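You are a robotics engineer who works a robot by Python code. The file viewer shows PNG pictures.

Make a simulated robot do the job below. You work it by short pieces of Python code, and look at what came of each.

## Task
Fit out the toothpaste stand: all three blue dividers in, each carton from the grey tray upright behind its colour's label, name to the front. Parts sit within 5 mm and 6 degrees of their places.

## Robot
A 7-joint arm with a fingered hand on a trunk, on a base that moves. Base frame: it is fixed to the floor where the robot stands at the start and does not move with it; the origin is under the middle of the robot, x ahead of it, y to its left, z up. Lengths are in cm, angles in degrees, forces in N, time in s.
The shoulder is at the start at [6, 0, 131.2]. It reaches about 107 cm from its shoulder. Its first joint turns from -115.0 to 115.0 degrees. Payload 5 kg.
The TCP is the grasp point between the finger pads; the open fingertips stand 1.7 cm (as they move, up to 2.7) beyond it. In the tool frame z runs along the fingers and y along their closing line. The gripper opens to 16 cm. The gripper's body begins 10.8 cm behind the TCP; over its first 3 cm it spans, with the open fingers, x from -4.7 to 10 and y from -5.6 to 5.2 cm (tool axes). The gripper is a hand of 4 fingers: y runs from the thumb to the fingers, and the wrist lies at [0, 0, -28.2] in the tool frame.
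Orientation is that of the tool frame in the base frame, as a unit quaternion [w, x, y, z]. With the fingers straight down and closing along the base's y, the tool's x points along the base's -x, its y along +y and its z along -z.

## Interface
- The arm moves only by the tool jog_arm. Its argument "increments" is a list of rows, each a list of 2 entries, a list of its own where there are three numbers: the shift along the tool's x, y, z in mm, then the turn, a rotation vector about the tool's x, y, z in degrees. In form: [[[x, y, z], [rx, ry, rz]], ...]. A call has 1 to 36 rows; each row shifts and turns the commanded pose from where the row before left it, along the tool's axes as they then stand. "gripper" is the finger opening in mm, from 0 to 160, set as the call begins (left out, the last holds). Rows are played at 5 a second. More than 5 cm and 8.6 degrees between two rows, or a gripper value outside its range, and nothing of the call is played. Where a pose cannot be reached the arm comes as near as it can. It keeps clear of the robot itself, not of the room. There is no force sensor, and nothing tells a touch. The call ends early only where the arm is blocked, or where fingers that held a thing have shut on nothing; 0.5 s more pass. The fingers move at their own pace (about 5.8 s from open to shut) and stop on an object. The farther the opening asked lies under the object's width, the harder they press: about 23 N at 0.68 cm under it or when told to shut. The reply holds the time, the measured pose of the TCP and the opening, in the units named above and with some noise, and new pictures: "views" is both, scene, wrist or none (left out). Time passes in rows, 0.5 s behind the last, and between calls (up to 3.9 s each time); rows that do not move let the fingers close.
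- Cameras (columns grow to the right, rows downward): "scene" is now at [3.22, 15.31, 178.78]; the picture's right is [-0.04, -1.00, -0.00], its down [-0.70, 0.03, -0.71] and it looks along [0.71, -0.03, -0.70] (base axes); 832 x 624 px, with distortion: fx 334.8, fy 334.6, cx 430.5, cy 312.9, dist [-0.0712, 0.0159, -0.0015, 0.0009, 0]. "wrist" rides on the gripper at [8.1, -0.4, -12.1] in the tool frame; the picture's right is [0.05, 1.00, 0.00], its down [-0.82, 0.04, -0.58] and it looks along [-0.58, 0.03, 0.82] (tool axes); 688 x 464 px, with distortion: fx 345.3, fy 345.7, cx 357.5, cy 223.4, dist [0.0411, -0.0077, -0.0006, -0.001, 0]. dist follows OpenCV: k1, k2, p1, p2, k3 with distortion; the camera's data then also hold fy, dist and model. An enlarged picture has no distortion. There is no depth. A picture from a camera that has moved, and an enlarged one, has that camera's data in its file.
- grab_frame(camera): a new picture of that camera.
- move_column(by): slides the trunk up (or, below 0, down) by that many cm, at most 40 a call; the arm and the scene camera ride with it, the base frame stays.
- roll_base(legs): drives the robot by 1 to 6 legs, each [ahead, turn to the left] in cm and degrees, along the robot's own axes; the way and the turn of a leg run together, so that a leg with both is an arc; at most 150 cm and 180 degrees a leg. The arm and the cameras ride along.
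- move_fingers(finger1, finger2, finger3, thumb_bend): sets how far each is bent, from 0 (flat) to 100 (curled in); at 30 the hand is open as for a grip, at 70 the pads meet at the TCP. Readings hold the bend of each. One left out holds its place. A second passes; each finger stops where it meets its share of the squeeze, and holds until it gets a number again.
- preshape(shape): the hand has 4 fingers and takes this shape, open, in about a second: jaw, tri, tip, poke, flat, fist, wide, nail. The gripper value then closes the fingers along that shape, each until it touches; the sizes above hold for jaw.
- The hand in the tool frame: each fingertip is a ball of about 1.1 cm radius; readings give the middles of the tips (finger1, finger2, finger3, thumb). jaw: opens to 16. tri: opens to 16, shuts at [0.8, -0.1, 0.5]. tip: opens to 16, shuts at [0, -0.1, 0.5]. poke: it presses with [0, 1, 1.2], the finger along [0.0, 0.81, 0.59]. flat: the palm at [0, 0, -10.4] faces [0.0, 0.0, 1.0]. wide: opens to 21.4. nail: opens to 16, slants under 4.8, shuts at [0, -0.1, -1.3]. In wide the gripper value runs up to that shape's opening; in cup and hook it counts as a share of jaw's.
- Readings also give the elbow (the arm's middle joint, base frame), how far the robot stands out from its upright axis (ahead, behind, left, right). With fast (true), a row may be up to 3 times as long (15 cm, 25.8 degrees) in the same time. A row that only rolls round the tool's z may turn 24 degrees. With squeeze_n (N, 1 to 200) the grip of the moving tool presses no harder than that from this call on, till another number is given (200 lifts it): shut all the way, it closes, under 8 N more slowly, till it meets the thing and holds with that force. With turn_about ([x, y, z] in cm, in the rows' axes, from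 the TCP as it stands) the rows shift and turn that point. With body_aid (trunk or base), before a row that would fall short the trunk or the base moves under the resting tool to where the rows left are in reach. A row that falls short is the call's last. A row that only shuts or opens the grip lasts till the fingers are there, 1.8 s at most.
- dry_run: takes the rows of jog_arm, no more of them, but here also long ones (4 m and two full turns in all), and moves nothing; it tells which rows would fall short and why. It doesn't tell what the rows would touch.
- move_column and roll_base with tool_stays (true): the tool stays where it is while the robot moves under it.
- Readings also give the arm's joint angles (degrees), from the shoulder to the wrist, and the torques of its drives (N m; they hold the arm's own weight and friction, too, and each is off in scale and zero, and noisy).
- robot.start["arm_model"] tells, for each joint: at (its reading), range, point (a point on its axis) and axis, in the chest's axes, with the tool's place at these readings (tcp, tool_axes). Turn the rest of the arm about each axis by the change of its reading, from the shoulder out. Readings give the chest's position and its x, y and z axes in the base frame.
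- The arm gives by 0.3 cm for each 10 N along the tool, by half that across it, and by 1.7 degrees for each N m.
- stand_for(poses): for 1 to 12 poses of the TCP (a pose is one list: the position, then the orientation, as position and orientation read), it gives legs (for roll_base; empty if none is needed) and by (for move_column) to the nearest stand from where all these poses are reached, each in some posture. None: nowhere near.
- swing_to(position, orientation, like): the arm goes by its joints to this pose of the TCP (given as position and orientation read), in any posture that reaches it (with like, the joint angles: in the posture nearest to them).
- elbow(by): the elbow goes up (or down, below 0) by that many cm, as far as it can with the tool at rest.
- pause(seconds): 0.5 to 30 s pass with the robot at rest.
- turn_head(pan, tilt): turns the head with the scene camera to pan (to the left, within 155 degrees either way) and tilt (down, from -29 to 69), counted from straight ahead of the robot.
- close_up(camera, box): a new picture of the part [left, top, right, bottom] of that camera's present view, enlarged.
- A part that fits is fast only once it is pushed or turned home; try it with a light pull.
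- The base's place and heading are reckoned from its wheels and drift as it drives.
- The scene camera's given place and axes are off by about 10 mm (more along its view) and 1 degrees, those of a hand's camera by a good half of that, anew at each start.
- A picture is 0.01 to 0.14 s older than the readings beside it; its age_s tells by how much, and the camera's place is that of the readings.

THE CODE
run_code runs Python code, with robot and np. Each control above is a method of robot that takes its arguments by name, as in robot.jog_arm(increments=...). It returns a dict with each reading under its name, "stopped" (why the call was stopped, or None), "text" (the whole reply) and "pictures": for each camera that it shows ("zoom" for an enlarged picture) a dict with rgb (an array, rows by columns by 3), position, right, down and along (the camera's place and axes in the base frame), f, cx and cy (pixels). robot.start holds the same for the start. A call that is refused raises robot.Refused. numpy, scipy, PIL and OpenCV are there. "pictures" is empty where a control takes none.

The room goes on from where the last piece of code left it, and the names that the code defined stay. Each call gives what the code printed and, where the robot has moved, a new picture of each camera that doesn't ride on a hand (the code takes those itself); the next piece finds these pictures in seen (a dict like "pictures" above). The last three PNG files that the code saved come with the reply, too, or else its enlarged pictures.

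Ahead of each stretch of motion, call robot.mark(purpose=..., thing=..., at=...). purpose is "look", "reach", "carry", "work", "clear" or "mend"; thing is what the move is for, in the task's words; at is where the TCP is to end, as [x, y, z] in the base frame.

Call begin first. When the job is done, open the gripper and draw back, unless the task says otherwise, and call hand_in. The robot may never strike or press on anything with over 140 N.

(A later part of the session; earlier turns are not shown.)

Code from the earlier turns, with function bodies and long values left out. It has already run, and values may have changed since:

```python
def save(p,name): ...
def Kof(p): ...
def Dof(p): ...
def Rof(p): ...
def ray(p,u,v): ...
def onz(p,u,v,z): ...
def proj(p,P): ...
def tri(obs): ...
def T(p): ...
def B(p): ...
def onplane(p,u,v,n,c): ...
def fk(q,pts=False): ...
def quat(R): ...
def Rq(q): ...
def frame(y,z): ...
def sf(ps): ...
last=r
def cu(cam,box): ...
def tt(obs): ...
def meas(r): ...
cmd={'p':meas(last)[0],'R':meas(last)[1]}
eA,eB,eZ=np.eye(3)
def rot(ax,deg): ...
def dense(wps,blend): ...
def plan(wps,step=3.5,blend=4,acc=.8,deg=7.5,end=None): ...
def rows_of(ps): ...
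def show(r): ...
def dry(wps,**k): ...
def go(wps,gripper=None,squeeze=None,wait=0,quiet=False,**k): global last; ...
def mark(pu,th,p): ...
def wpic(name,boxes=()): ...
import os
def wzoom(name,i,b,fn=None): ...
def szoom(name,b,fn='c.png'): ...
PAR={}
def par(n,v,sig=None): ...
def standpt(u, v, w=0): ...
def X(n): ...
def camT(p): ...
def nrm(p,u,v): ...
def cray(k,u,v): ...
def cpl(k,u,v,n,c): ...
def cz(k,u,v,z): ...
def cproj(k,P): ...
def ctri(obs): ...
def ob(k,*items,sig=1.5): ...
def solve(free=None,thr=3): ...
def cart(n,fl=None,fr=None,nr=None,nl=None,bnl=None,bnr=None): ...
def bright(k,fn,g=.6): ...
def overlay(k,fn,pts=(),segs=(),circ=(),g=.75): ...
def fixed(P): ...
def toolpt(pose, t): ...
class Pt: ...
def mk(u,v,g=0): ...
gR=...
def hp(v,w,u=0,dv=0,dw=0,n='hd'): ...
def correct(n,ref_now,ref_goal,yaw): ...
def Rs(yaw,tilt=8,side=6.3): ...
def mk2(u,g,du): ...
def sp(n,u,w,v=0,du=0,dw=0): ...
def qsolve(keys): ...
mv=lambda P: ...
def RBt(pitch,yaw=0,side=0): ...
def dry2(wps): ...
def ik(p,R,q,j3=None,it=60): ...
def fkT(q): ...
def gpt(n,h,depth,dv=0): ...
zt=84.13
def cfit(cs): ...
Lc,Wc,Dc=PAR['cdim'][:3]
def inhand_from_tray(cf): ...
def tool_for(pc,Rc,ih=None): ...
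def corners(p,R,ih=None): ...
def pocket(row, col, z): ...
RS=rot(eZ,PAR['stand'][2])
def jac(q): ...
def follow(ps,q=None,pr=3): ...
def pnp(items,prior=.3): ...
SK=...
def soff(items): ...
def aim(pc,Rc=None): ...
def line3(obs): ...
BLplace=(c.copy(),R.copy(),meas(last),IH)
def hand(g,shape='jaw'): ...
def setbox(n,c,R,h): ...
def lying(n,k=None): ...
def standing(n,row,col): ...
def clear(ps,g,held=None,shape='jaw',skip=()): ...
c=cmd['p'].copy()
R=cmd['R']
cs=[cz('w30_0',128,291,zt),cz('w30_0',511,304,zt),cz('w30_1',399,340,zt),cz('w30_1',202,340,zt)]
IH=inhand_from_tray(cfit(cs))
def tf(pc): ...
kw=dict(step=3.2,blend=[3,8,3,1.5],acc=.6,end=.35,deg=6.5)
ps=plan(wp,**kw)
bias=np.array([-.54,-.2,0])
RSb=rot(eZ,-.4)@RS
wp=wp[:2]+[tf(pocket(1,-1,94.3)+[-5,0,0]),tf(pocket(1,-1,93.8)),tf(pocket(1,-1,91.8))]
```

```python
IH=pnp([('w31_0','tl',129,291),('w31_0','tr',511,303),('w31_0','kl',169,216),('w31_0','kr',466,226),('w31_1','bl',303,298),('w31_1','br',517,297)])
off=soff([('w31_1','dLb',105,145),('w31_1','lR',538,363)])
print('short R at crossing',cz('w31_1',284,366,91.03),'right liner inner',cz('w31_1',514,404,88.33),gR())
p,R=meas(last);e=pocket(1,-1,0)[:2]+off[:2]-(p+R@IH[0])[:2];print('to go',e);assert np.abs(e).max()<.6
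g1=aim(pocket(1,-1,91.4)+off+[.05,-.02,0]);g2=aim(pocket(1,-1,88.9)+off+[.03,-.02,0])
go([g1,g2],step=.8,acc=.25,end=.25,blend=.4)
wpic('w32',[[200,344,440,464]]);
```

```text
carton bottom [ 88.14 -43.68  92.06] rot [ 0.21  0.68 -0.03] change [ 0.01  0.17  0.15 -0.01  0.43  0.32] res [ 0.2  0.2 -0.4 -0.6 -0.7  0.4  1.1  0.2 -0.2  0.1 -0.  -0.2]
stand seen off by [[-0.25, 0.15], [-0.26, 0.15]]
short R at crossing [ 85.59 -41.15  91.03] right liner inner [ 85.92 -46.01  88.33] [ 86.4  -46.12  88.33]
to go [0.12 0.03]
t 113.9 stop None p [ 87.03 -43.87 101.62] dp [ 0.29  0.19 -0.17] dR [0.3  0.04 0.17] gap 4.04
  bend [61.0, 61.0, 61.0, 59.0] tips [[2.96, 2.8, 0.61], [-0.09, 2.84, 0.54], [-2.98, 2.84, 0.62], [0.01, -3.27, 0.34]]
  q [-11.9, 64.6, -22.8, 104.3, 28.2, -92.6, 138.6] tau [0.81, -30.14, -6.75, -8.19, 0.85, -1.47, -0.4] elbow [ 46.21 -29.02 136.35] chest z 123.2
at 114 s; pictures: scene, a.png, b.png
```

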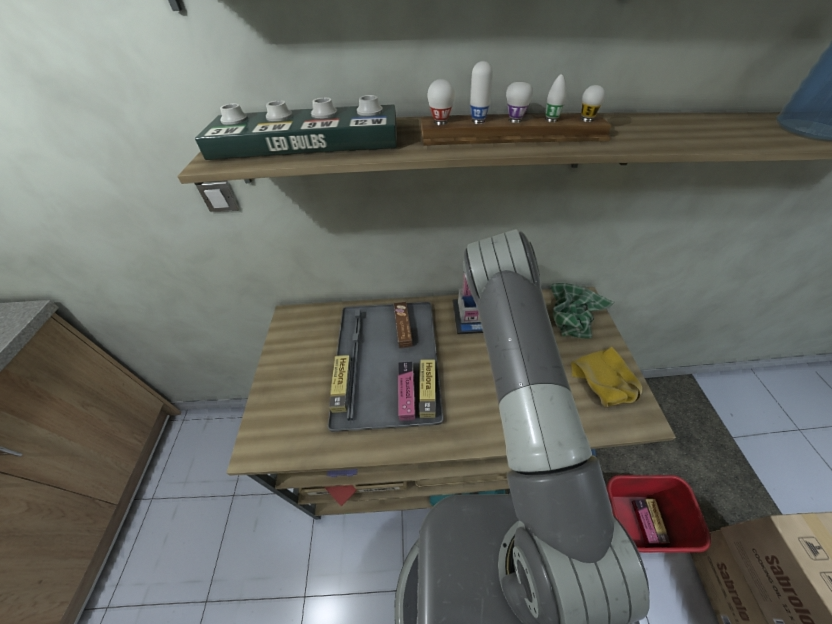

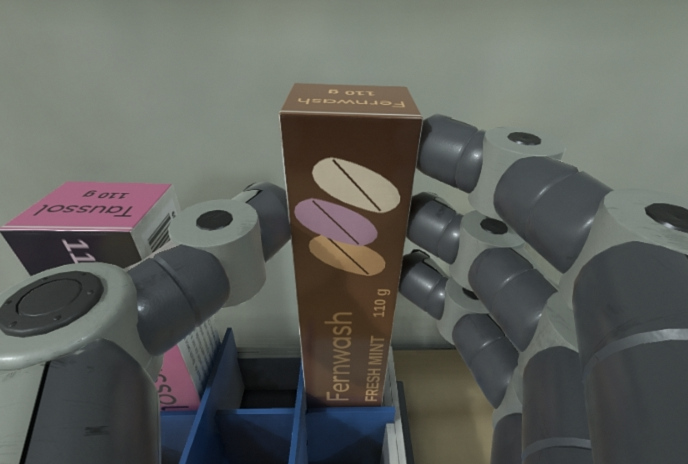

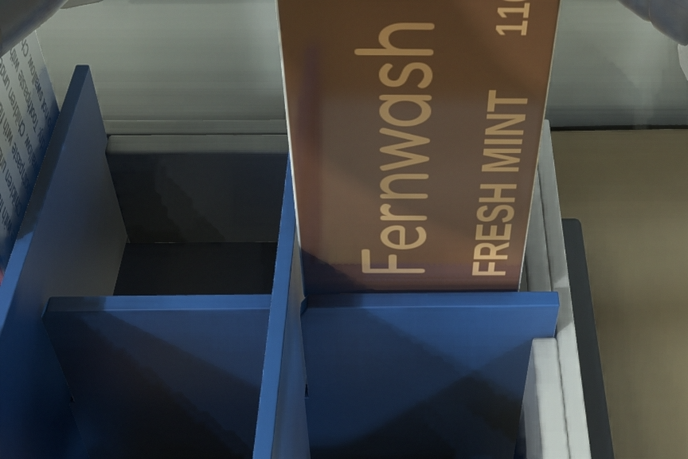

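```python
c=cmd['p'].copy();R=cmd['R']
go([(c+[-.06,-.1,-.3],R),(c+[-.06,-.1,-1.1],R)],step=.5,acc=.2,end=.3,blend=.2)
assert meas(last)[0][2]-cmd['p'][2]<.25
go([(c+[-.06,-.1,-4.45],R)],step=.8,acc=.3,end=.15)
assert meas(last)[0][2]-cmd['p'][2]<.4
wpic('w33',[[230,304,490,464]]);szoom('s33',[320,295,460,435]);
```

```text
t 115.2 stop None p [ 86.85 -44.03 100.73] dp [0.18 0.13 0.04] dR [ 0.38  0.02 -0.06] gap 4.04
  bend [61.0, 61.0, 61.0, 59.0] tips [[2.96, 2.8, 0.61], [-0.09, 2.84, 0.54], [-2.98, 2.84, 0.62], [0.01, -3.27, 0.34]]
  q [-11.3, 65.9, -22.2, 103.4, 28.7, -93.3, 138.6] tau [-0.4, -29.85, -7.05, -8.68, 0.7, -1.31, -0.37] elbow [ 46.99 -29.67 135.6 ] chest z 123.21
t 117.3 stop None p [ 86.86 -43.94  97.26] dp [ 0.19  0.22 -0.08] dR [ 0.44 -0.08  0.19] gap 4.04
  bend [61.0, 61.0, 61.0, 59.0] tips [[2.96, 2.8, 0.61], [-0.09, 2.84, 0.54], [-2.98, 2.84, 0.62], [0.01, -3.27, 0.34]]
  q [-10.3, 70.5, -20.8, 100.2, 30.7, -95.3, 138.6] tau [-0.27, -30.31, -6.97, -8.27, 0.57, -1.37, -0.28] elbow [ 47.78 -29.78 132.92] chest z 123.25
at 117 s; pictures: scene, a.png, b.png, c.png
```

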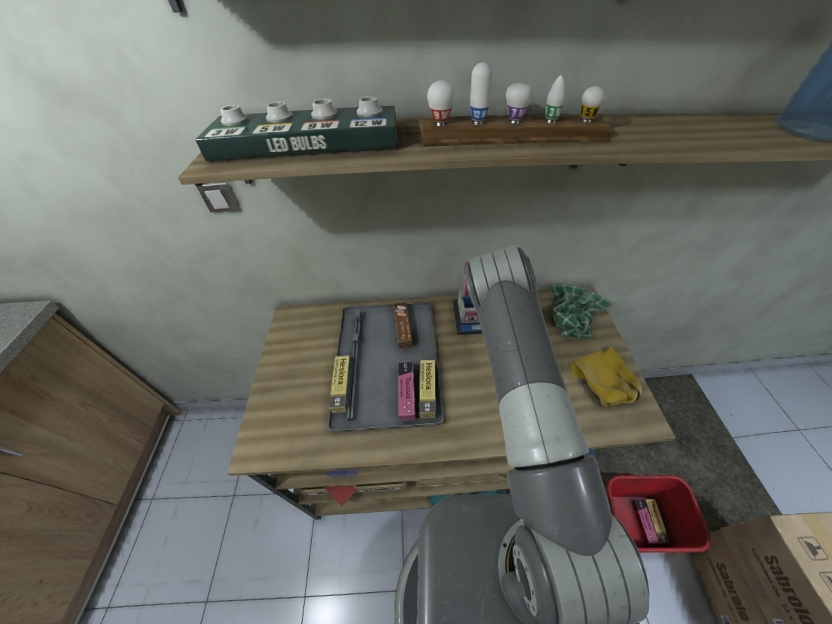

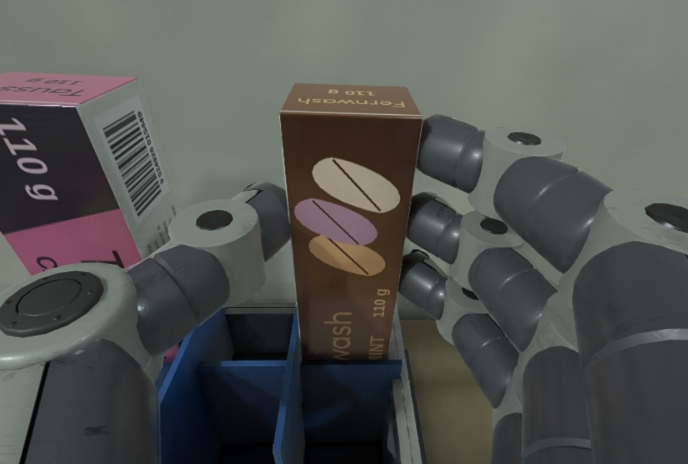

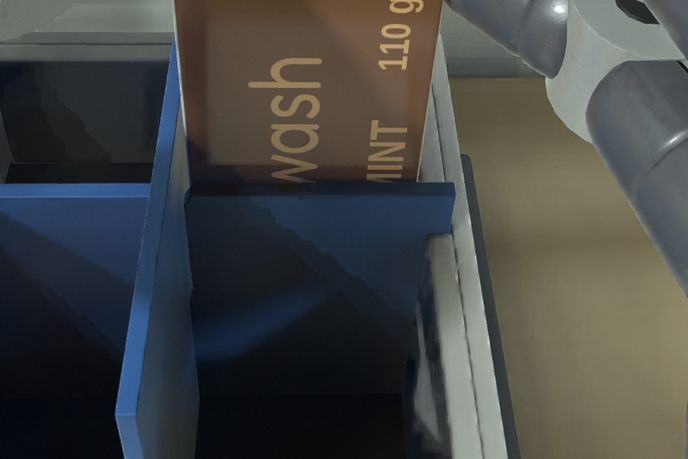

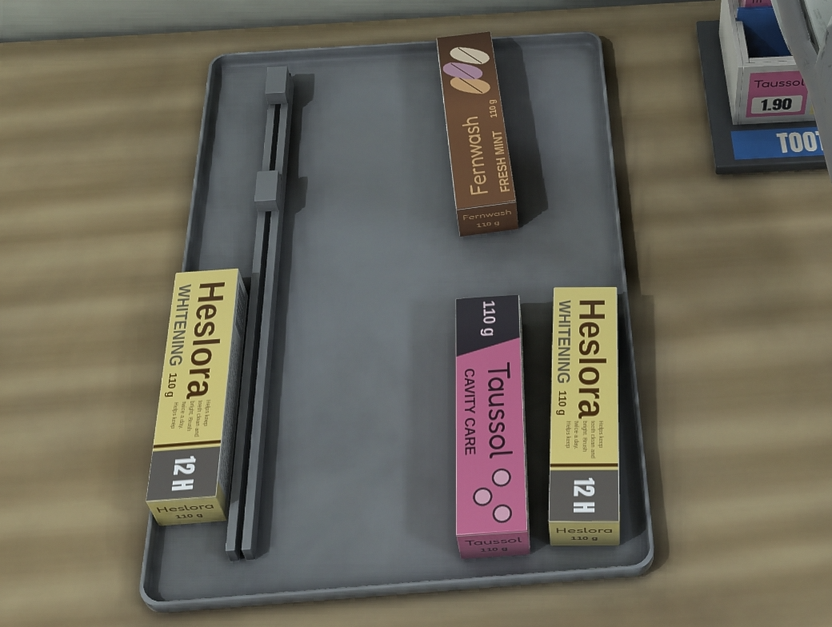

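```python
print('T1 front right top',ctri([('w33',78,107),('w32',133,229)]),'back right',ctri([('w33',137,78),('w32',172,184)]))
print('T1 from scene',ctri([('s28',381,229),('w33',78,107),('w32',133,229)]))
print('F2 corners',corners(*meas(last))[4:])
print('T1 held',corners(*BLplace[2],BLplace[3])[4:])
soff([('w33_0','lR',455,182),('w33_0','dRf',126,416),('w33','dLb',224,309)])
soff([('w32_0','lR',559,292),('w32_0','dLb',83,66)])
print(ctri([('w33_0',455,182),('w32_0',559,292),('w31_1',538,363)]),SK['lR']())
cs=[cz('s33',437,38,zt),cz('s33',491,32,zt),cz('s33',516,202,zt),cz('s33',457,209,zt)];print(cs,cfit(cs));par('F1b',cfit(cs));lying('F1','F1b')
```

```text
T1 front right top (array([ 86.52, -35.94, 101.43]), [0.11, 0.11]) back right (array([ 89.78, -36.06, 101.53]), [0.09, 0.09])
T1 from scene (array([ 86.7 , -35.93, 101.52]), [0.32, 0.24, 0.15])
F2 corners [[ 86.45 -41.48 101.42]
 [ 86.42 -45.82 101.4 ]
 [ 89.92 -41.5  101.44]
 [ 89.89 -45.84 101.42]]
T1 held [[ 86.4  -31.64 101.65]
 [ 86.37 -35.98 101.64]
 [ 89.87 -31.66 101.65]
 [ 89.84 -36.   101.64]]
stand seen off by [[-0.39, 0.08], [-0.38, 0.02], [-2.78, -1.11]]
stand seen off by [[-0.32, -0.11], [-0.37, -0.16]]
(array([ 86.42, -46.65,  89.08]), [0.03, 0.15, 0.12]) [ 86.54 -46.63  89.45]
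[array([90.13, -7.61, 84.13]), array([ 90.47, -11.95,  84.13]), array([ 73.38, -13.53,  84.13]), array([73.05, -9.23, 84.13])] [np.float64(81.75664365059542), np.float64(-10.578304037225802), np.float64(5.358612340870046)]
at 117 s; pictures: none, as the robot has not moved
```

```python
c=cmd['p'].copy();R=cmd['R'];BRplace=(c.copy(),R.copy(),meas(last),IH)
print('bias',c-tool_for(pocket(1,-1,84.55),RS)[0])
mark('clear','brown Fernwash carton',c+[-7,0,1])
go([],gripper=55,wait=3,quiet=True);standing('F2',1,-1)
wp=[(c+[-7,0,.6],R),([71,-31,98],RBt(45,-2,2))];kw=dict(step=3.2,blend=[2.5],acc=.7,end=.9,deg=7.5)
ps=plan(wp,**kw);clear(ps,5.5);clear(ps[-1:],16,shape='tip')
Rg=RBt(-20,PAR['H2'][2]-.3,2);pg=gpt('H2',Lc-.9,1.2)-.5*Rg[:,2];print(pg)
go(wp,**kw)
szoom('s34',[440,240,530,330],'c.png')
mark('reach','yellow Heslora carton',pg)
last=robot.preshape(shape='tip');show(last)
wp=[(pg+[2,-.8,7],rot(eB,-10)@Rg),(pg+[.4,-.7,2.8],Rg)];kw=dict(step=2.2,blend=[3],acc=.5,end=.35,deg=5)
ps=plan(wp,**kw);clear(ps,5.5,shape='tip');clear(ps,12,shape='tip');follow(ps);dry(wp,**kw)
```

```text
bias [-0.51 -0.06 -0.22]
12 rows
  ('hand', 'F2') [(0, 0.1), (1, 0.7)]
1 rows
[ 64.94 -18.07  83.4 ]
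t 121.7 stop None p [ 71.2  -30.88  98.01] dp [0.2  0.12 0.01] dR [ 0.03  0.18 -0.01] gap 5.47
  bend [56.0, 56.0, 56.0, 56.0] tips [[2.98, 3.75, 0.6], [-0.06, 3.8, 0.71], [-3.01, 3.78, 0.58], [0.0, -3.97, 0.42]]
  q [-33.1, 36.2, -27.2, 127.5, -0.5, -28.5, 121.3] tau [1.02, -22.41, -5.6, -8.45, -0.03, -0.92, -0.1] elbow [ 33.57 -21.73 152.29] chest z 123.29
t 122.6 stop None p [ 71.19 -30.88  98.07] dp [0.19 0.12 0.07] dR [0.06 0.06 0.13] gap 15.95
  bend [5.0, 30.0, 6.0, 31.0] tips [[3.01, 12.16, -1.09], [0.02, 8.94, 0.74], [-3.01, 12.01, -1.04], [0.05, -8.88, 0.65]]
  q [-33.1, 36.1, -27.1, 127.5, -0.5, -28.4, 121.3] tau [0.29, -21.62, -4.66, -8.32, 0.02, -0.99, -0.24] elbow [ 33.57 -21.25 152.38] chest z 123.29
18 rows
  ('hand', 'T2') [(15, 1.7), (16, 1.1), (17, 0.9)]
  ('hand', 'H2') [(15, 1.6), (16, 1.1), (17, 0.8)]
18 rows
  ('hand', 'T2') [(15, 1.3), (16, 0.7), (17, 0.3)]
0 [-33.  36. -27. 127.  -1. -27. 121.] elbow [ 33. -22. 153.] low 86.7 [ 62.4 -30.3  87.9]
3 [-29.  34. -20. 122. -11. -10. 120.] elbow [ 33. -23. 153.] low 86.7 [ 60.1 -28.   88.2]
6 [-17.  36.  -4. 112. -18.  15. 112.] elbow [ 36. -27. 152.] low 87.3 [ 57.3 -24.6  89. ]
9 [-13.  42.   3. 100. -19.  39. 102.] elbow [ 39. -28. 149.] low 88.3 [ 55.3 -21.3  90.1]
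12 [-13.  52.   6.  85. -21.  61.  93.] elbow [ 43. -27. 144.] low 86.6 [ 53.9 -18.3  91.1]
15 [-13.  60.   6.  76. -23.  73.  87.] elbow [ 45. -27. 139.] low 82.9 [ 53.  -17.7  90. ]
17 [-12.  62.   6.  74. -23.  76.  86.] elbow [ 46. -27. 138.] low 81.9 [ 52.7 -17.7  89.5]
18 rows; every row is in reach
fingertips at the last pose, as now bent (base frame): [[74.7, -0.1, 86.7], [70.4, 1.6, 85.9], [69.4, -1.9, 88.6], [63.9, 18.2, 85.4]]
at 123 s; pictures: scene, c.png
```

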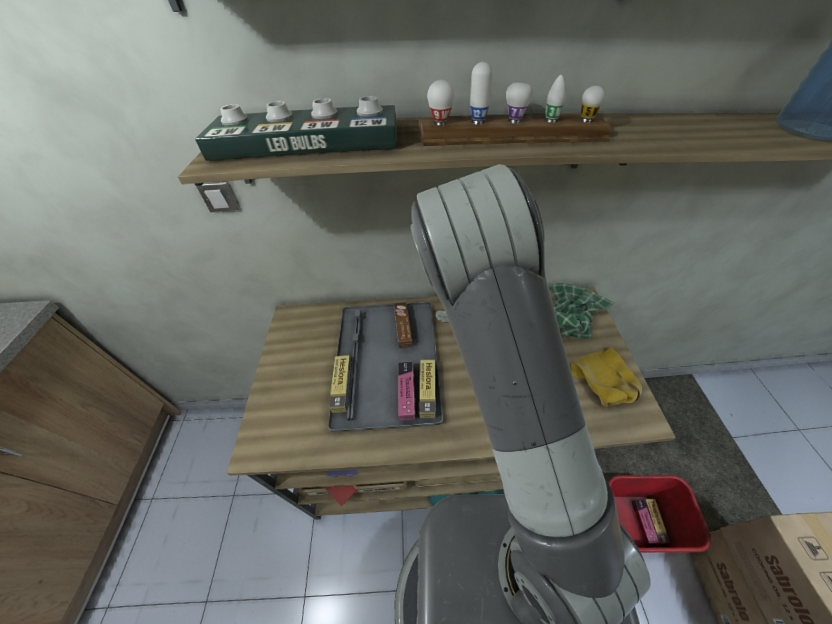

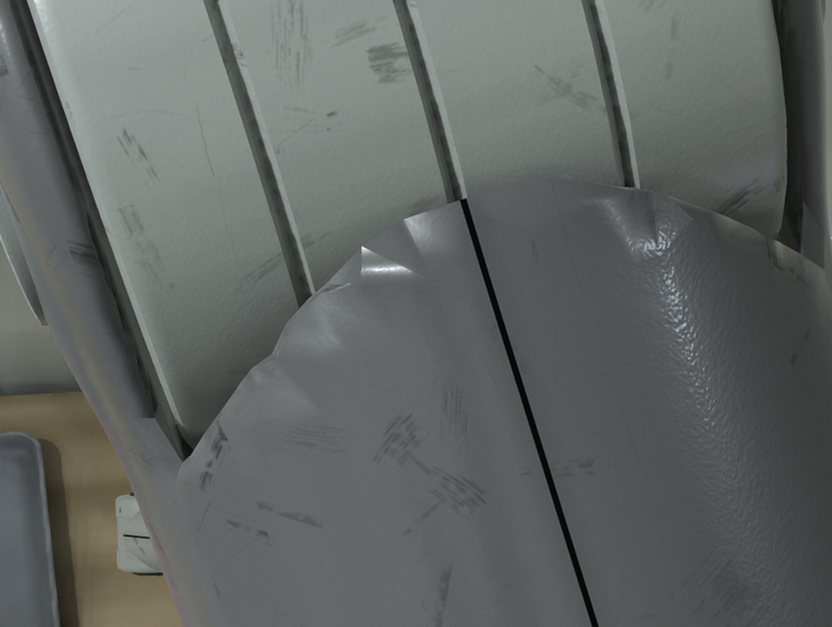

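```python
wpic('w34');os.replace('a.png','d.png')
go(wp,gripper=55,**kw)
wpic('w35',[[130,60,490,300]]);
```

```text
t 126.5 stop None p [ 65.35 -18.54  86.28] dp [0.   0.22 0.08] dR [0.17 0.23 0.11] gap 5.54
  bend [2.0, 56.0, 2.0, 56.0] tips [[2.97, 12.23, -1.29], [-0.05, 3.78, 0.61], [-2.99, 12.33, -1.51], [-0.01, -4.13, 0.42]]
  q [-12.6, 62.4, 6.2, 73.1, -23.5, 76.4, 85.6] tau [0.23, -32.29, -0.04, -11.2, -0.08, 0.47, -0.21] elbow [ 46.   -26.7  137.58] chest z 123.29
at 127 s; pictures: scene, d.png, a.png, b.png
```

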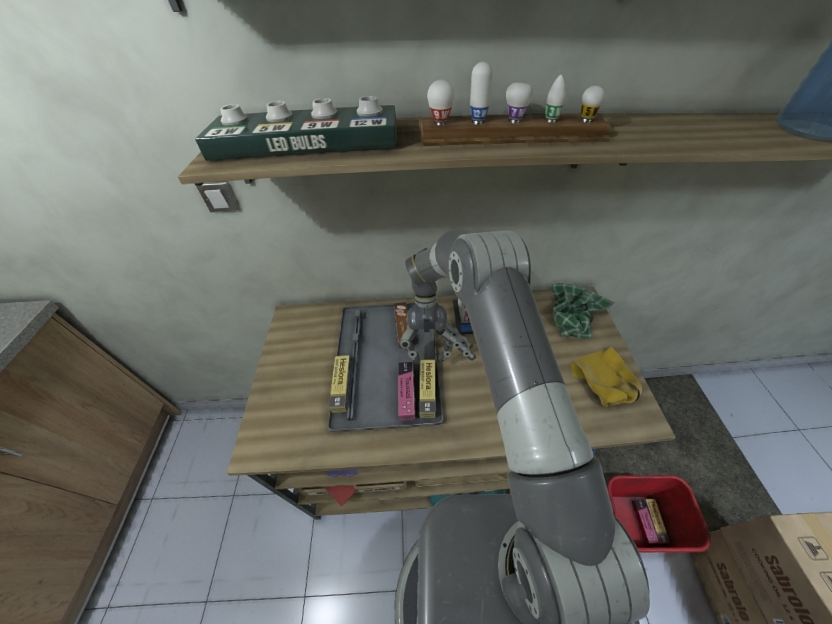

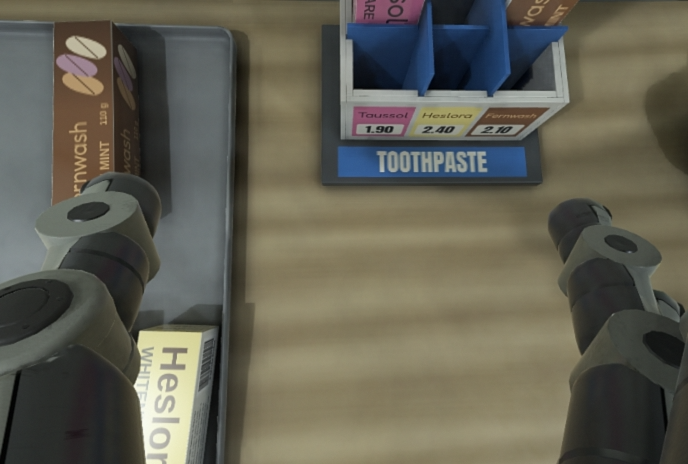

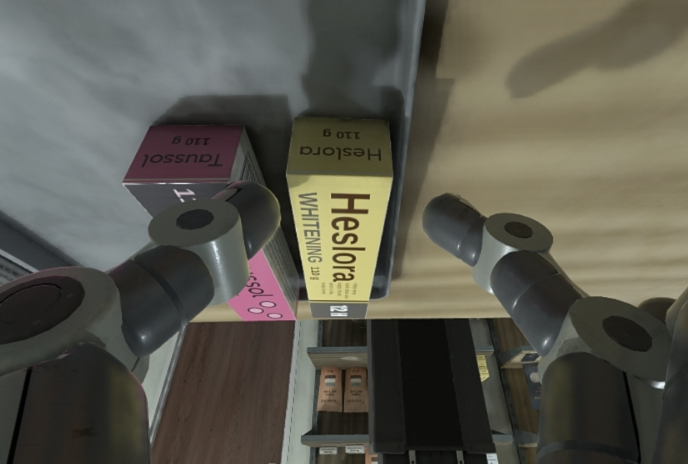

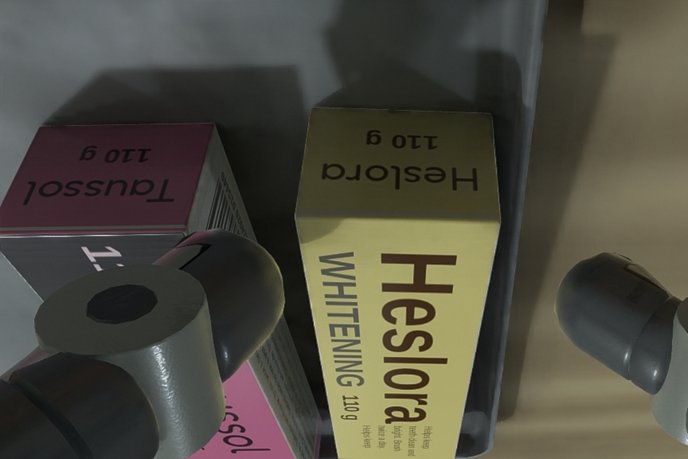

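```python
cs=[cz('w35_0',295,216,zt),cz('w35_0',500,222,zt),cz('w35',366,319,zt),cz('w35',312,318.5,zt)];print(cs,cfit(cs))
print('T2 far right',cz('w35_0',189,231,zt),X(('T2',1,-1,0)),'H2 model',X(('H2',1,1,0)),X(('H2',1,-1,0)))
p,R=meas(last);th=p+R@[0,-4.05,.42];print('thumb',th,'finger',p+R@[0,3.77,.62]);print('thumb visual inner edge',cz('w35_0',285,300,th[2]))
```

```text
[array([ 65.87, -15.99,  84.13]), array([ 65.59, -20.33,  84.13]), array([ 48.34, -19.36,  84.13]), array([ 48.62, -14.95,  84.13])] [np.float64(57.10374762478692), np.float64(-17.65820330333751), np.float64(-3.316808368975647)]
T2 far right [ 65.44 -13.61  84.13] [ 65.37 -13.49  84.13] H2 model [ 65.8  -15.96  84.13] [ 65.54 -20.29  84.13]
thumb [ 65.42 -14.51  85.76] finger [ 64.93 -22.31  85.81]
thumb visual inner edge [ 65.11 -15.82  85.76]
at 127 s; pictures: none, as the robot has not moved
```

```python
c=cmd['p'].copy();R=rot(eZ,.3)@cmd['R']
go([(c+[-.38,-.12,-.6],R),(c+[-.38,-.12,-1.62],R),(c+[-.38,.8,-1.68],R)],step=.6,acc=.3,end=.3,blend=[.4,.2])
assert meas(last)[0][2]-cmd['p'][2]<.35
go([(c+[-.38,.42,-2.83],R)],step=.5,acc=.3,end=.25)
assert meas(last)[0][2]-cmd['p'][2]<.35
go([],gripper=0,squeeze=18,wait=2)
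wpic('w36',[[230,110,490,284],[250,260,430,380]]);
```

```text
t 128.2 stop None p [ 65.19 -17.83  84.58] dp [0.23 0.14 0.06] dR [0.22 0.12 0.28] gap 5.52
  bend [2.0, 56.0, 2.0, 56.0] tips [[2.97, 12.23, -1.29], [-0.05, 3.78, 0.61], [-2.99, 12.33, -1.51], [0.0, -3.99, 0.44]]
  q [-13.4, 63.9, 6.2, 72.9, -22.9, 74.6, 86.4] tau [-0.4, -31.94, 0.01, -10.38, -0.07, 0.68, -0.15] elbow [ 46.14 -26.19 136.67] chest z 123.29
t 129.3 stop None p [ 65.2  -18.03  83.61] dp [0.23 0.32 0.24] dR [0.13 0.15 0.41] gap 5.52
  bend [2.0, 56.0, 2.0, 56.0] tips [[2.97, 12.23, -1.29], [-0.05, 3.78, 0.61], [-2.99, 12.33, -1.51], [0.0, -3.99, 0.44]]
  q [-13.2, 65.1, 6.0, 72.3, -22.7, 73.8, 86.3] tau [0.11, -32.69, -0.57, -10.54, 0.0, 0.63, -0.13] elbow [ 46.31 -26.13 135.89] chest z 123.29
t 131.0 stop None p [ 65.16 -18.21  83.33] dp [ 0.2   0.14 -0.04] dR [-0.03  0.07  0.33] gap 3.89
  bend [15.0, 60.0, 18.0, 60.0] tips [[2.99, 10.82, -0.17], [-0.05, 3.05, 0.59], [-3.1, 10.61, -0.25], [-0.07, -3.08, 0.34]]
  q [-13.2, 65.1, 6.0, 72.4, -22.7, 73.8, 86.4] tau [-1.41, -33.08, 1.05, -11.17, 0.47, 0.73, -0.34] elbow [ 46.31 -26.13 135.89] chest z 123.29
at 131 s; pictures: scene, a.png, b.png, c.png
```

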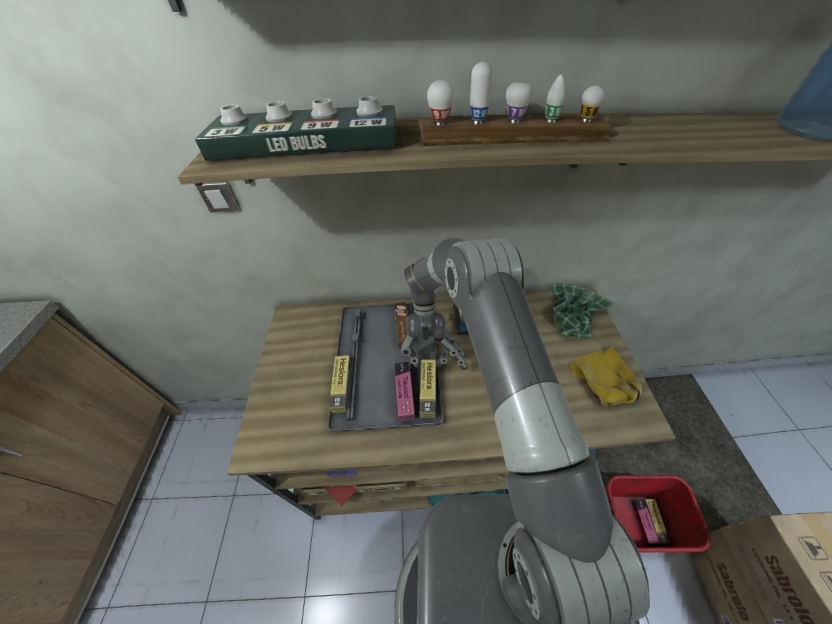

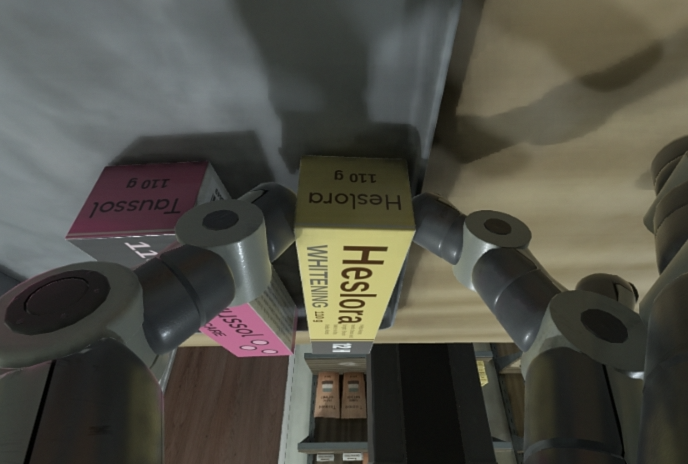

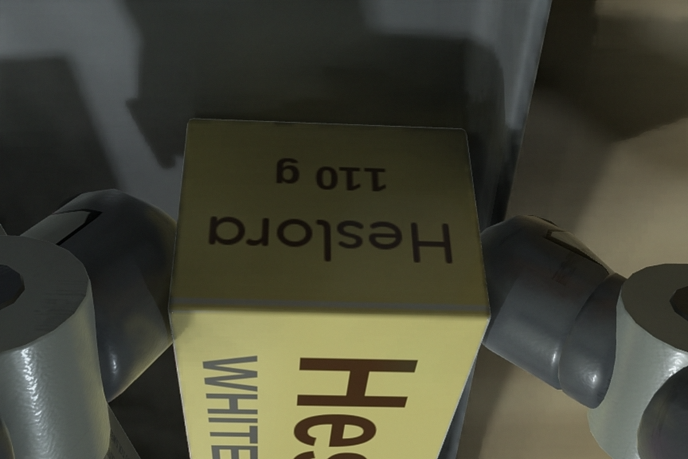

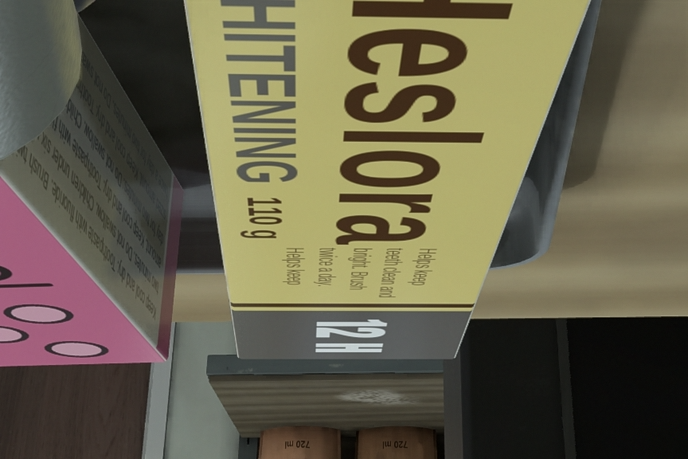

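```python
cs=[cz('w36_0',169,303,zt),cz('w36_0',490,312,zt),cz('w36_1',455,358,zt),cz('w36_1',237,358,zt)];cf=cfit(cs);print(cs,cf)
IH=inhand_from_tray(cf);print(IH[0])
def tips_in_carton():
    return np.array([IH[1].T@(np.array(t)-IH[0])-[-Dc/2,0,Lc] for t in last['fingertips']])
print(tips_in_carton())
szoom('s36',[370,320,480,430],'a.png')
def hinge(cf,da,db,ths=(8,18,30,42,54,66,78),cl=(.3,.5,.6,.7,1.0,2.0,5.0)):
    p0=meas(last)[0];e=cmd['p']-p0;dR=cmd['R']@meas(last)[1].T;W=[]
    for th,c_ in zip(ths,cl):
        s=th/90;Rc=rot(eZ,cf[2]*(1-s))@rot(eB,-th)@np.array([-eZ,eB,eA]).T;R=Rc@IH[1].T
        low=corners(np.zeros(3),R)[:,2].min()
        W.append((np.array([p0[0]+da*s*s,p0[1]+db*max(0,(th-45)/45)**2,zt-Dc+c_-low])+e,dR@R))
    return W
bias=np.array([-.45,-.12,-.2])
wp=hinge(cf,9,-19)+[tf(pocket(1,0,93)+[-11,1.5,0]),tf(pocket(1,0,93)+[-5,0,0])]
kw=dict(step=2.6,blend=3,acc=.5,end=.45,deg=6)
ps=plan(wp,**kw);follow(ps,pr=2);clear(ps,3.9,'H2',shape='tip');dry(wp,**kw)
```

```text
[array([ 66.17, -16.2 ,  84.13]), array([ 65.88, -20.4 ,  84.13]), array([ 49.05, -19.17,  84.13]), array([ 49.21, -14.92,  84.13])] [np.float64(57.580306536200084), np.float64(-17.67468611243694), np.float64(-4.266269385366633)]
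[-14.87  -0.49   6.42]
[[  1.31 -10.72   2.21]
 [  1.24  -3.04  -1.14]
 [ -0.85 -10.61  -3.48]
 [  1.2    3.09  -1.26]]
0 [-13.  64.   6.  75. -22.  71.  88.] elbow [ 46. -26. 137.] low 80.7 [ 48.9 -17.1  82.5]
2 [-14.  58.   6.  82. -21.  62.  92.] elbow [ 45. -26. 140.] low 80.9 [ 49.1 -17.2  82.6]
4 [-16.  50.   4.  94. -19.  48. 100.] elbow [ 42. -26. 145.] low 81.1 [ 50.1 -17.4  82.8]
6 [-21.  42.   0. 104. -19.  32. 110.] elbow [ 38. -24. 149.] low 81.2 [ 52.1 -17.6  82.7]
8 [-30.  37.  -9. 113. -20.  16. 123.] elbow [ 34. -21. 152.] low 81.3 [ 54.8 -17.8  82.7]
10 [-47.  37. -27. 120. -18.  -1. 135.] elbow [ 31. -16. 152.] low 81.6 [ 58.4 -18.6  82.7]
12 [-59.  41. -42. 126.  -7. -20. 139.] elbow [ 28. -11. 150.] low 82.3 [ 62.6 -21.3  83.1]
14 [-60.  45. -48. 131.   2. -37. 141.] elbow [ 29. -10. 149.] low 84.1 [ 66.7 -25.5  84.7]
16 [-57.  46. -50. 133.   6. -49. 142.] elbow [ 31. -11. 148.] low 86.5 [ 70.1 -29.5  86.8]
18 [-52.  46. -51. 132.   7. -57. 143.] elbow [ 32. -13. 149.] low 89.3 [ 73.4 -33.2  89.5]
20 [-47.  46. -52. 130.   6. -62. 145.] elbow [ 34. -15. 148.] low 92.1 [ 76.9 -36.8  92.2]
22 [-43.  48. -52. 124.   4. -61. 147.] elbow [ 36. -16. 147.] low 92.8 [ 80.6 -38.3  92.8]
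24 [-41.  50. -51. 121.   2. -59. 148.] elbow [ 37. -16. 147.] low 92.8 [ 82.7 -38.8  92.8]
25 [-41.  50. -51. 120.   2. -59. 148.] elbow [ 37. -16. 146.] low 92.8 [ 83.1 -38.9  92.8]
26 rows
  ('hand', 'table') [(0, 1.3)]
  ('hand', 'T2') [(0, -0.2), (1, 0.2), (2, 0.7), (3, 1.5)]
  ('held', 'table') [(0, -0.0), (1, 0.0), (2, 0.2), (3, 0.3), (4, 0.4), (5, 0.4), (6, 0.5), (7, 0.5), (8, 0.6), (9, 0.7), (10, 0.8), (11, 1.1), (12, 1.6)]
  ('held', 'T2') [(0, 1.4), (1, 1.4), (2, 1.5), (3, 1.5), (4, 1.6), (5, 1.7), (6, 1.8), (7, 1.9)]
  ('held', 'short1') [(22, 1.7), (23, 1.7), (24, 1.8), (25, 1.8)]
  ('held', 'short-1') [(22, 1.9), (23, 1.8), (24, 1.8), (25, 1.7)]
  ('held', 'F2') [(25, 1.9)]
  ('held', 'T1') [(25, 1.9)]
26 rows; every row is in reach
fingertips at the last pose, as now bent (base frame): [[95.8, -11.0, 112.2], [92.6, -3.9, 108.9], [93.9, -11.7, 106.5], [90.2, 1.7, 108.7]]
at 131 s; pictures: scene, a.png
```

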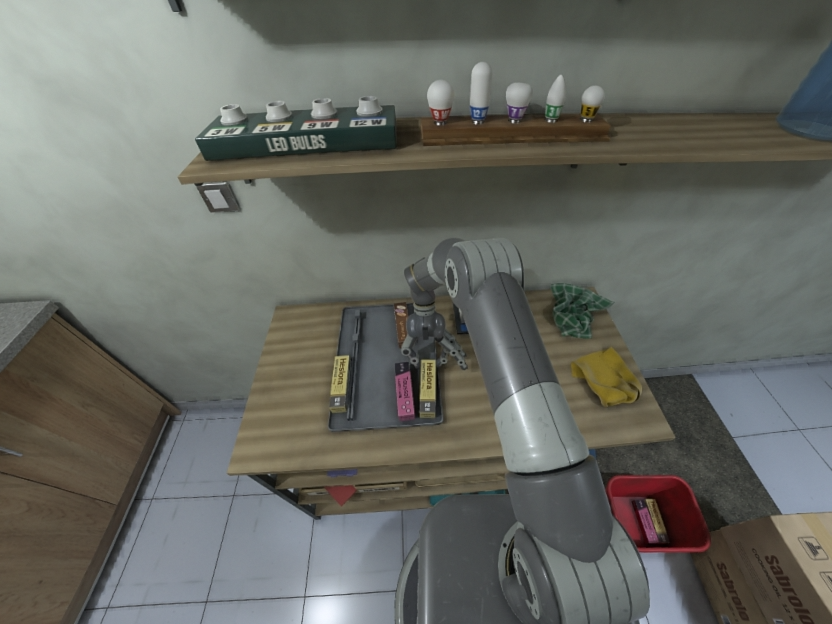

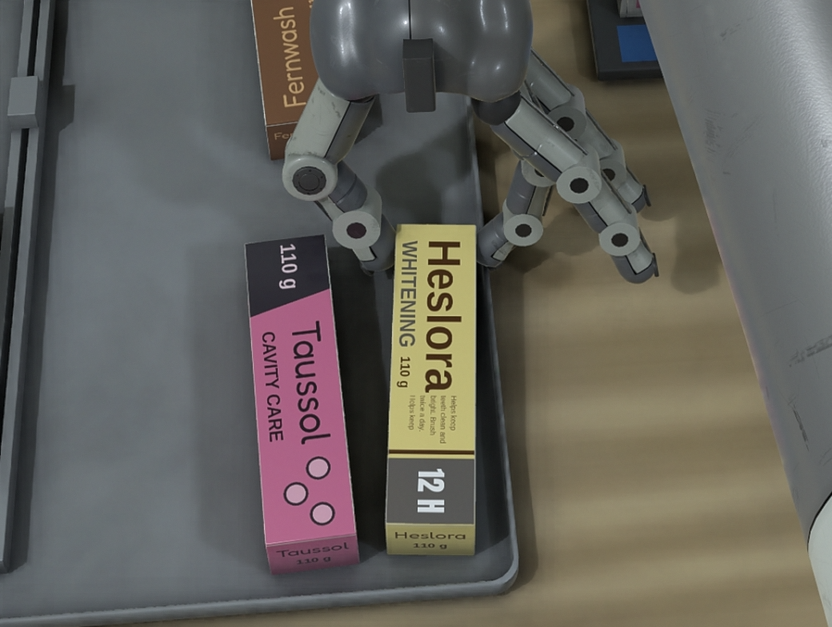

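```python
IH=pnp([('w36_0','tl',169,303),('w36_0','tr',490,312),('w36_0','kl',189,117),('w36_0','kr',466,129),('w36_1','bl',237,358),('w36_1','br',455,358)]);print(tips_in_carton())
def hinge(cf,da,db,ths=(8,18,30,42,54,66,78),cl=(.3,.5,.7,1.0,1.8,3.6,6.5),t0=52):
    p0=meas(last)[0];e=cmd['p']-p0;dR=cmd['R']@meas(last)[1].T;W=[];z0=corners(*meas(last))[:,2].min()
    for th,c_ in zip(ths,cl):
        s=th/90;Rc=rot(eZ,cf[2]*(1-s))@rot(eB,-th)@np.array([-eZ,eB,eA]).T;R=Rc@IH[1].T
        low=corners(np.zeros(3),R)[:,2].min()
        W.append((np.array([p0[0]+da*s*s,p0[1]+db*max(0,(th-t0)/(90-t0))**2,max(z0,zt-Dc)+c_-low])+e,dR@R))
    return W
wp=hinge(cf,9,-19)+[tf(pocket(1,0,93.3)+[-11,1.5,0]),tf(pocket(1,0,93)+[-5,0,0])]
ps=plan(wp,**kw);clear(ps,3.9,'H2',shape='tip',skip=('table','T2'))
mark('carry','yellow Heslora carton',tool_for(pocket(1,0,86.7),RS)[0])
go(wp,**kw)
wpic('w37',[[230,110,490,284],[200,250,500,450]]);
```

```text
carton bottom [ 48.64 -17.01  82.27] rot [ 3.64 90.16 -3.09] change [-0.39  0.02 -0.12  0.36  0.19 -0.02] res [-0.2 -0.1  0.2 -0.3 -0.   0.5  0.1 -0.  -0.1 -0.3 -0.   0.2]
[[  1.04 -10.7    2.6 ]
 [  1.03  -3.02  -0.75]
 [ -1.09 -10.58  -3.1 ]
 [  1.03   3.11  -0.87]]
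26 rows
  ('held', 'short1') [(22, 1.9), (23, 1.8), (24, 1.8), (25, 1.8)]
  ('held', 'short-1') [(22, 2.0), (23, 1.8), (24, 1.8), (25, 1.7)]
  ('held', 'F2') [(25, 1.9)]
  ('held', 'T1') [(25, 1.9)]
t 136.7 stop None p [ 82.22 -38.62 109.4 ] dp [0.26 0.25 0.04] dR [ 0.   -0.16  0.29] gap 3.86
  bend [26.0, 61.0, 27.0, 60.0] tips [[3.03, 9.46, 0.41], [0.04, 2.83, 0.55], [-2.99, 9.37, 0.42], [-0.07, -3.08, 0.34]]
  q [-41.5, 49.7, -51.7, 119.9, 1.8, -58.4, 148.3] tau [0.93, -23.35, -11.65, -8.05, 0.99, -0.96, -0.51] elbow [ 36.75 -15.97 146.24] chest z 123.27
at 137 s; pictures: scene, a.png, b.png, c.png
```

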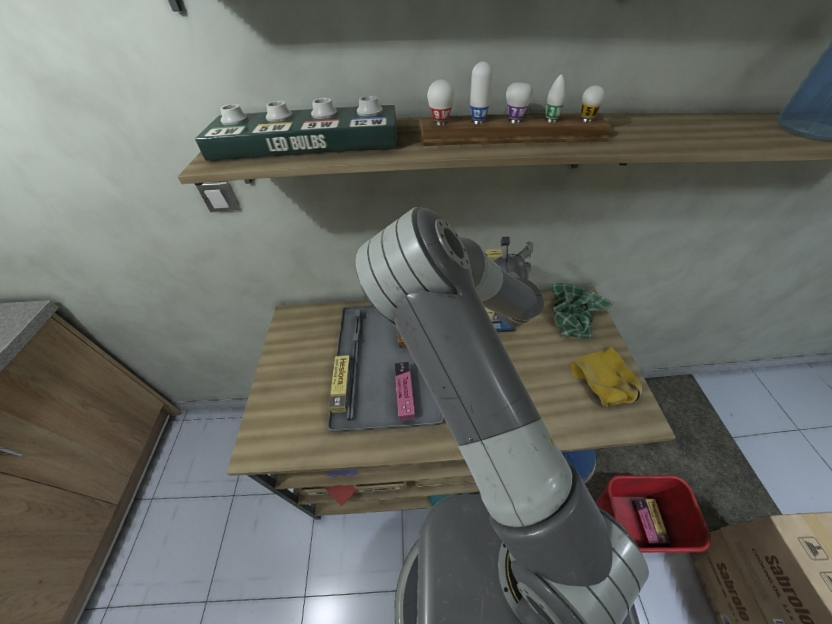

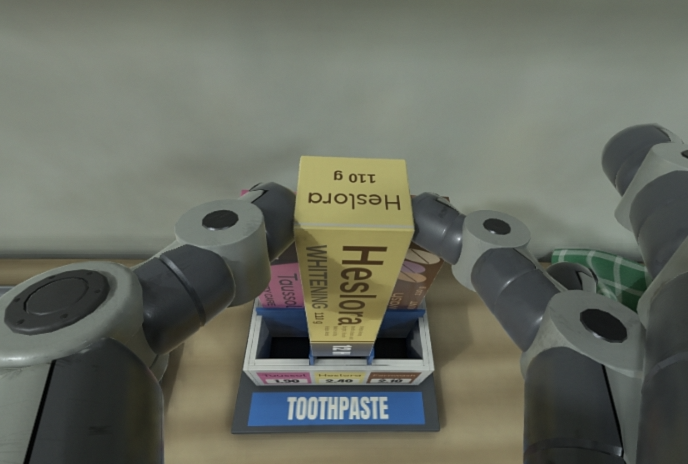

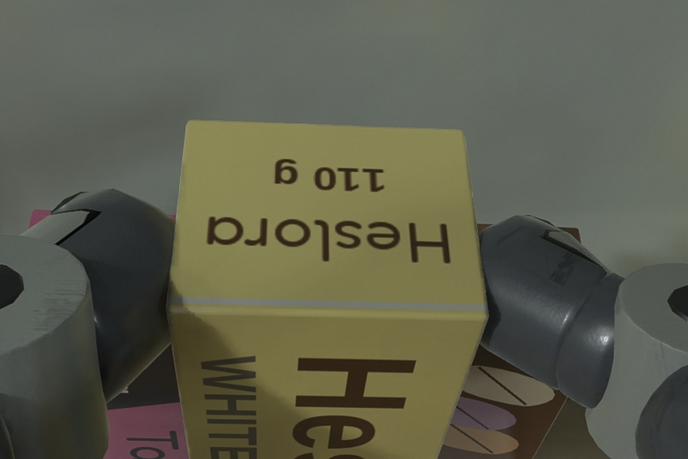

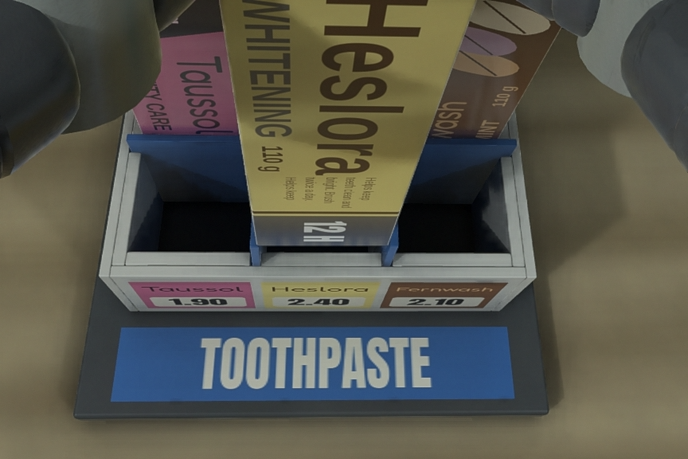

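```python
IH=pnp([('w37_0','tl',167,303),('w37_0','tr',487,311),('w37_0','kl',188,119),('w37_0','kr',464,130),('w37_1','bl',257,245),('w37_1','br',387,245)]);print(tips_in_carton())
for k in('FL','FR','iFL','iFR'): pass
_soff=soff
def soff(items,dz=-.22):
    d=np.array([cz(k,u,v,SK[n]()[2]+dz)-SK[n]() for k,n,u,v in items]);print('stand seen off by',d[:,:2].round(2).tolist());return d.mean(0)
off=soff([('w37_1','FL',99,277),('w37_1','FR',537,278),('w37_1','iFL',126,251),('w37_1','iFR',511,253),('w37_1','lL',128,135),('w37_1','lR',517,139),('w37_1','dLf',256,249),('w37_1','dRf',392,250)])
print('T1 back-left top',cz('w37_0',31,210,101.45),'F2 back-right top',cz('w37_0',579,228,101.45))
print('T1 left at divider',cpl('w37_1',144,134,eA,86.6),'F2 right',cpl('w37_1',499,138,eA,86.6))
```

```text
carton bottom [ 83.11 -38.67  92.85] rot [-0.13  0.46 -0.28] change [-0.28  0.    0.01 -0.13  0.61  0.11] res [-0.2 -0.4  0.4 -0.  -0.2  0.4 -0.1  0.3 -0.5 -0.3  0.6  0. ]
[[ 1.71 -9.42  2.38]
 [ 1.13 -2.84 -0.68]
 [-0.26 -9.4  -3.31]
 [ 1.14  3.07 -0.88]]
stand seen off by [[-0.12, 0.06], [-0.13, -0.07], [-0.07, 0.11], [-0.09, -0.07], [-0.15, 0.1], [-0.09, -0.07], [-0.24, -0.01], [-0.27, 0.1]]
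T1 back-left top [ 90.2  -31.49 101.45] F2 back-right top [ 90.15 -46.06 101.45]
T1 left at divider [ 86.6  -31.6   89.06] F2 right [ 86.6  -46.03  88.95]
at 137 s; pictures: none, as the robot has not moved
```

```python
off[2]=0
g0=aim(pocket(1,0,92.6)+off+[-3.5,0,0]);g1=aim(pocket(1,0,92.3)+off);g2=aim(pocket(1,0,91.2)+off+[.03,0,0])
go([g0,g1,g2],step=1.4,acc=.45,end=.25,blend=[1,.8])
wpic('w38',[[230,110,490,284],[250,300,430,420]]);
```

```text
t 138.8 stop None p [ 87.44 -38.79 107.62] dp [ 0.3   0.24 -0.09] dR [-0.04 -0.14  0.43] gap 3.86
  bend [26.0, 61.0, 27.0, 60.0] tips [[3.03, 9.46, 0.41], [0.04, 2.83, 0.55], [-2.99, 9.37, 0.42], [-0.07, -3.08, 0.34]]
  q [-37.9, 55.7, -49.8, 110.1, 1.6, -54.8, 150.0] tau [0.38, -25.8, -11.97, -8.96, 1.12, -0.87, -0.39] elbow [ 39.46 -16.52 142.8 ] chest z 123.32
at 139 s; pictures: scene, a.png, b.png, c.png
```

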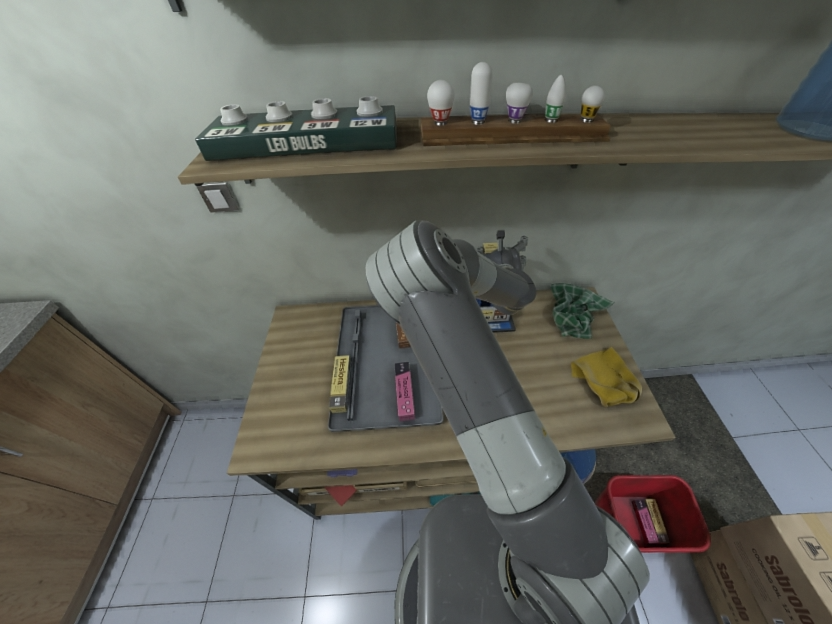

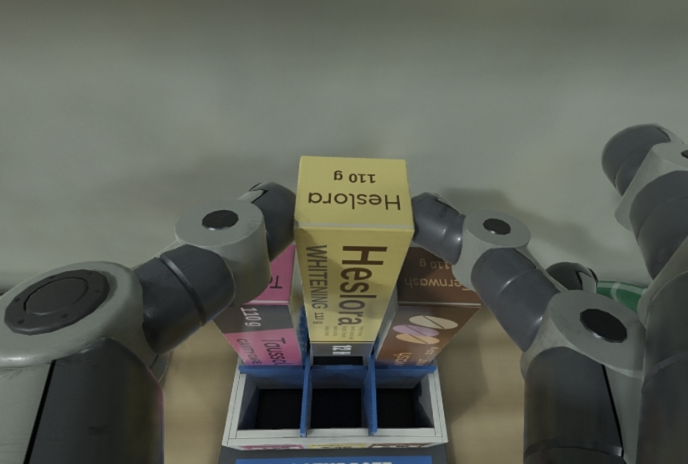

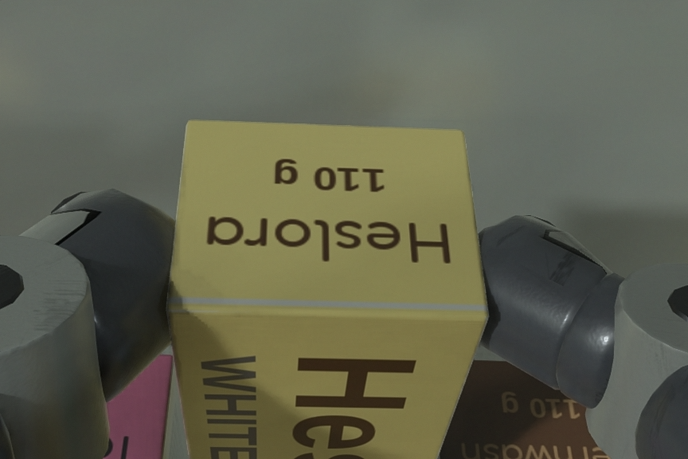

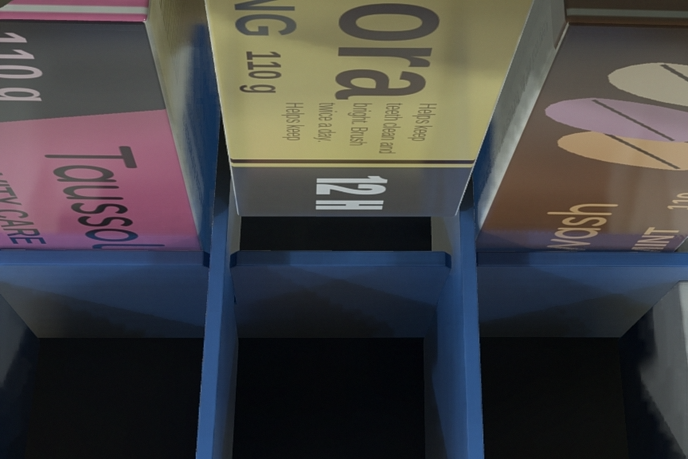

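```python
IH=pnp([('w38_0','tl',167,303),('w38_0','tr',487,311),('w38_0','kl',188,119),('w38_0','kr',464,130),('w38_1','bl',236,217),('w38_1','br',455,216)])
C=corners(*meas(last));print(C)
print('left div inner',cz('w38_1',228,220,90.8),'right div inner',cz('w38_1',459,220,90.8),'long back',cz('w38_1',340,251,89.27))
print('neigh top front',cpl('w38_1',146,22,eA,86.68),cpl('w38_1',567,23,eA,86.68))
```

```text
carton bottom [ 88.36 -38.86  91.15] rot [-0.08  0.24 -0.19] change [-0.1  -0.04  0.08 -0.04  0.22 -0.04] res [-0.1 -0.4  0.6 -0.1 -0.4  0.4 -0.2  0.3 -0.  -0.6  0.1  0.4]
[[ 86.64 -36.68  91.16]
 [ 86.62 -41.02  91.16]
 [ 90.11 -36.69  91.14]
 [ 90.09 -41.03  91.15]
 [ 86.71 -36.66 108.32]
 [ 86.69 -40.99 108.32]
 [ 90.18 -36.67 108.3 ]
 [ 90.16 -41.01 108.31]]
left div inner [ 86.65 -36.51  90.8 ] right div inner [ 86.65 -41.14  90.8 ] long back [ 86.41 -38.78  89.27]
neigh top front [ 86.68 -35.83 101.02] [ 86.68 -41.61 101.12]
at 139 s; pictures: none, as the robot has not moved
```

```python
c=cmd['p'].copy();R=cmd['R']
go([(c+[0,.02,-4.55],R)],step=.6,acc=.2,end=.15)
wpic('w39',[[230,110,490,284],[120,130,590,440]]);
```

```text
t 141.3 stop None p [ 87.43 -38.62 103.17] dp [0.29 0.39 0.01] dR [-0.04 -0.14  0.43] gap 3.9
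  bend [26.0, 61.0, 27.0, 60.0] tips [[3.03, 9.46, 0.41], [0.04, 2.83, 0.55], [-2.99, 9.37, 0.42], [-0.02, -3.26, 0.43]]
  q [-36.3, 60.8, -47.1, 108.5, 7.1, -58.0, 149.1] tau [0.07, -27.33, -13.14, -7.68, 1.0, -0.9, -0.34] elbow [ 41.23 -16.38 139.56] chest z 123.24
at 141 s; pictures: scene, a.png, b.png, c.png
```

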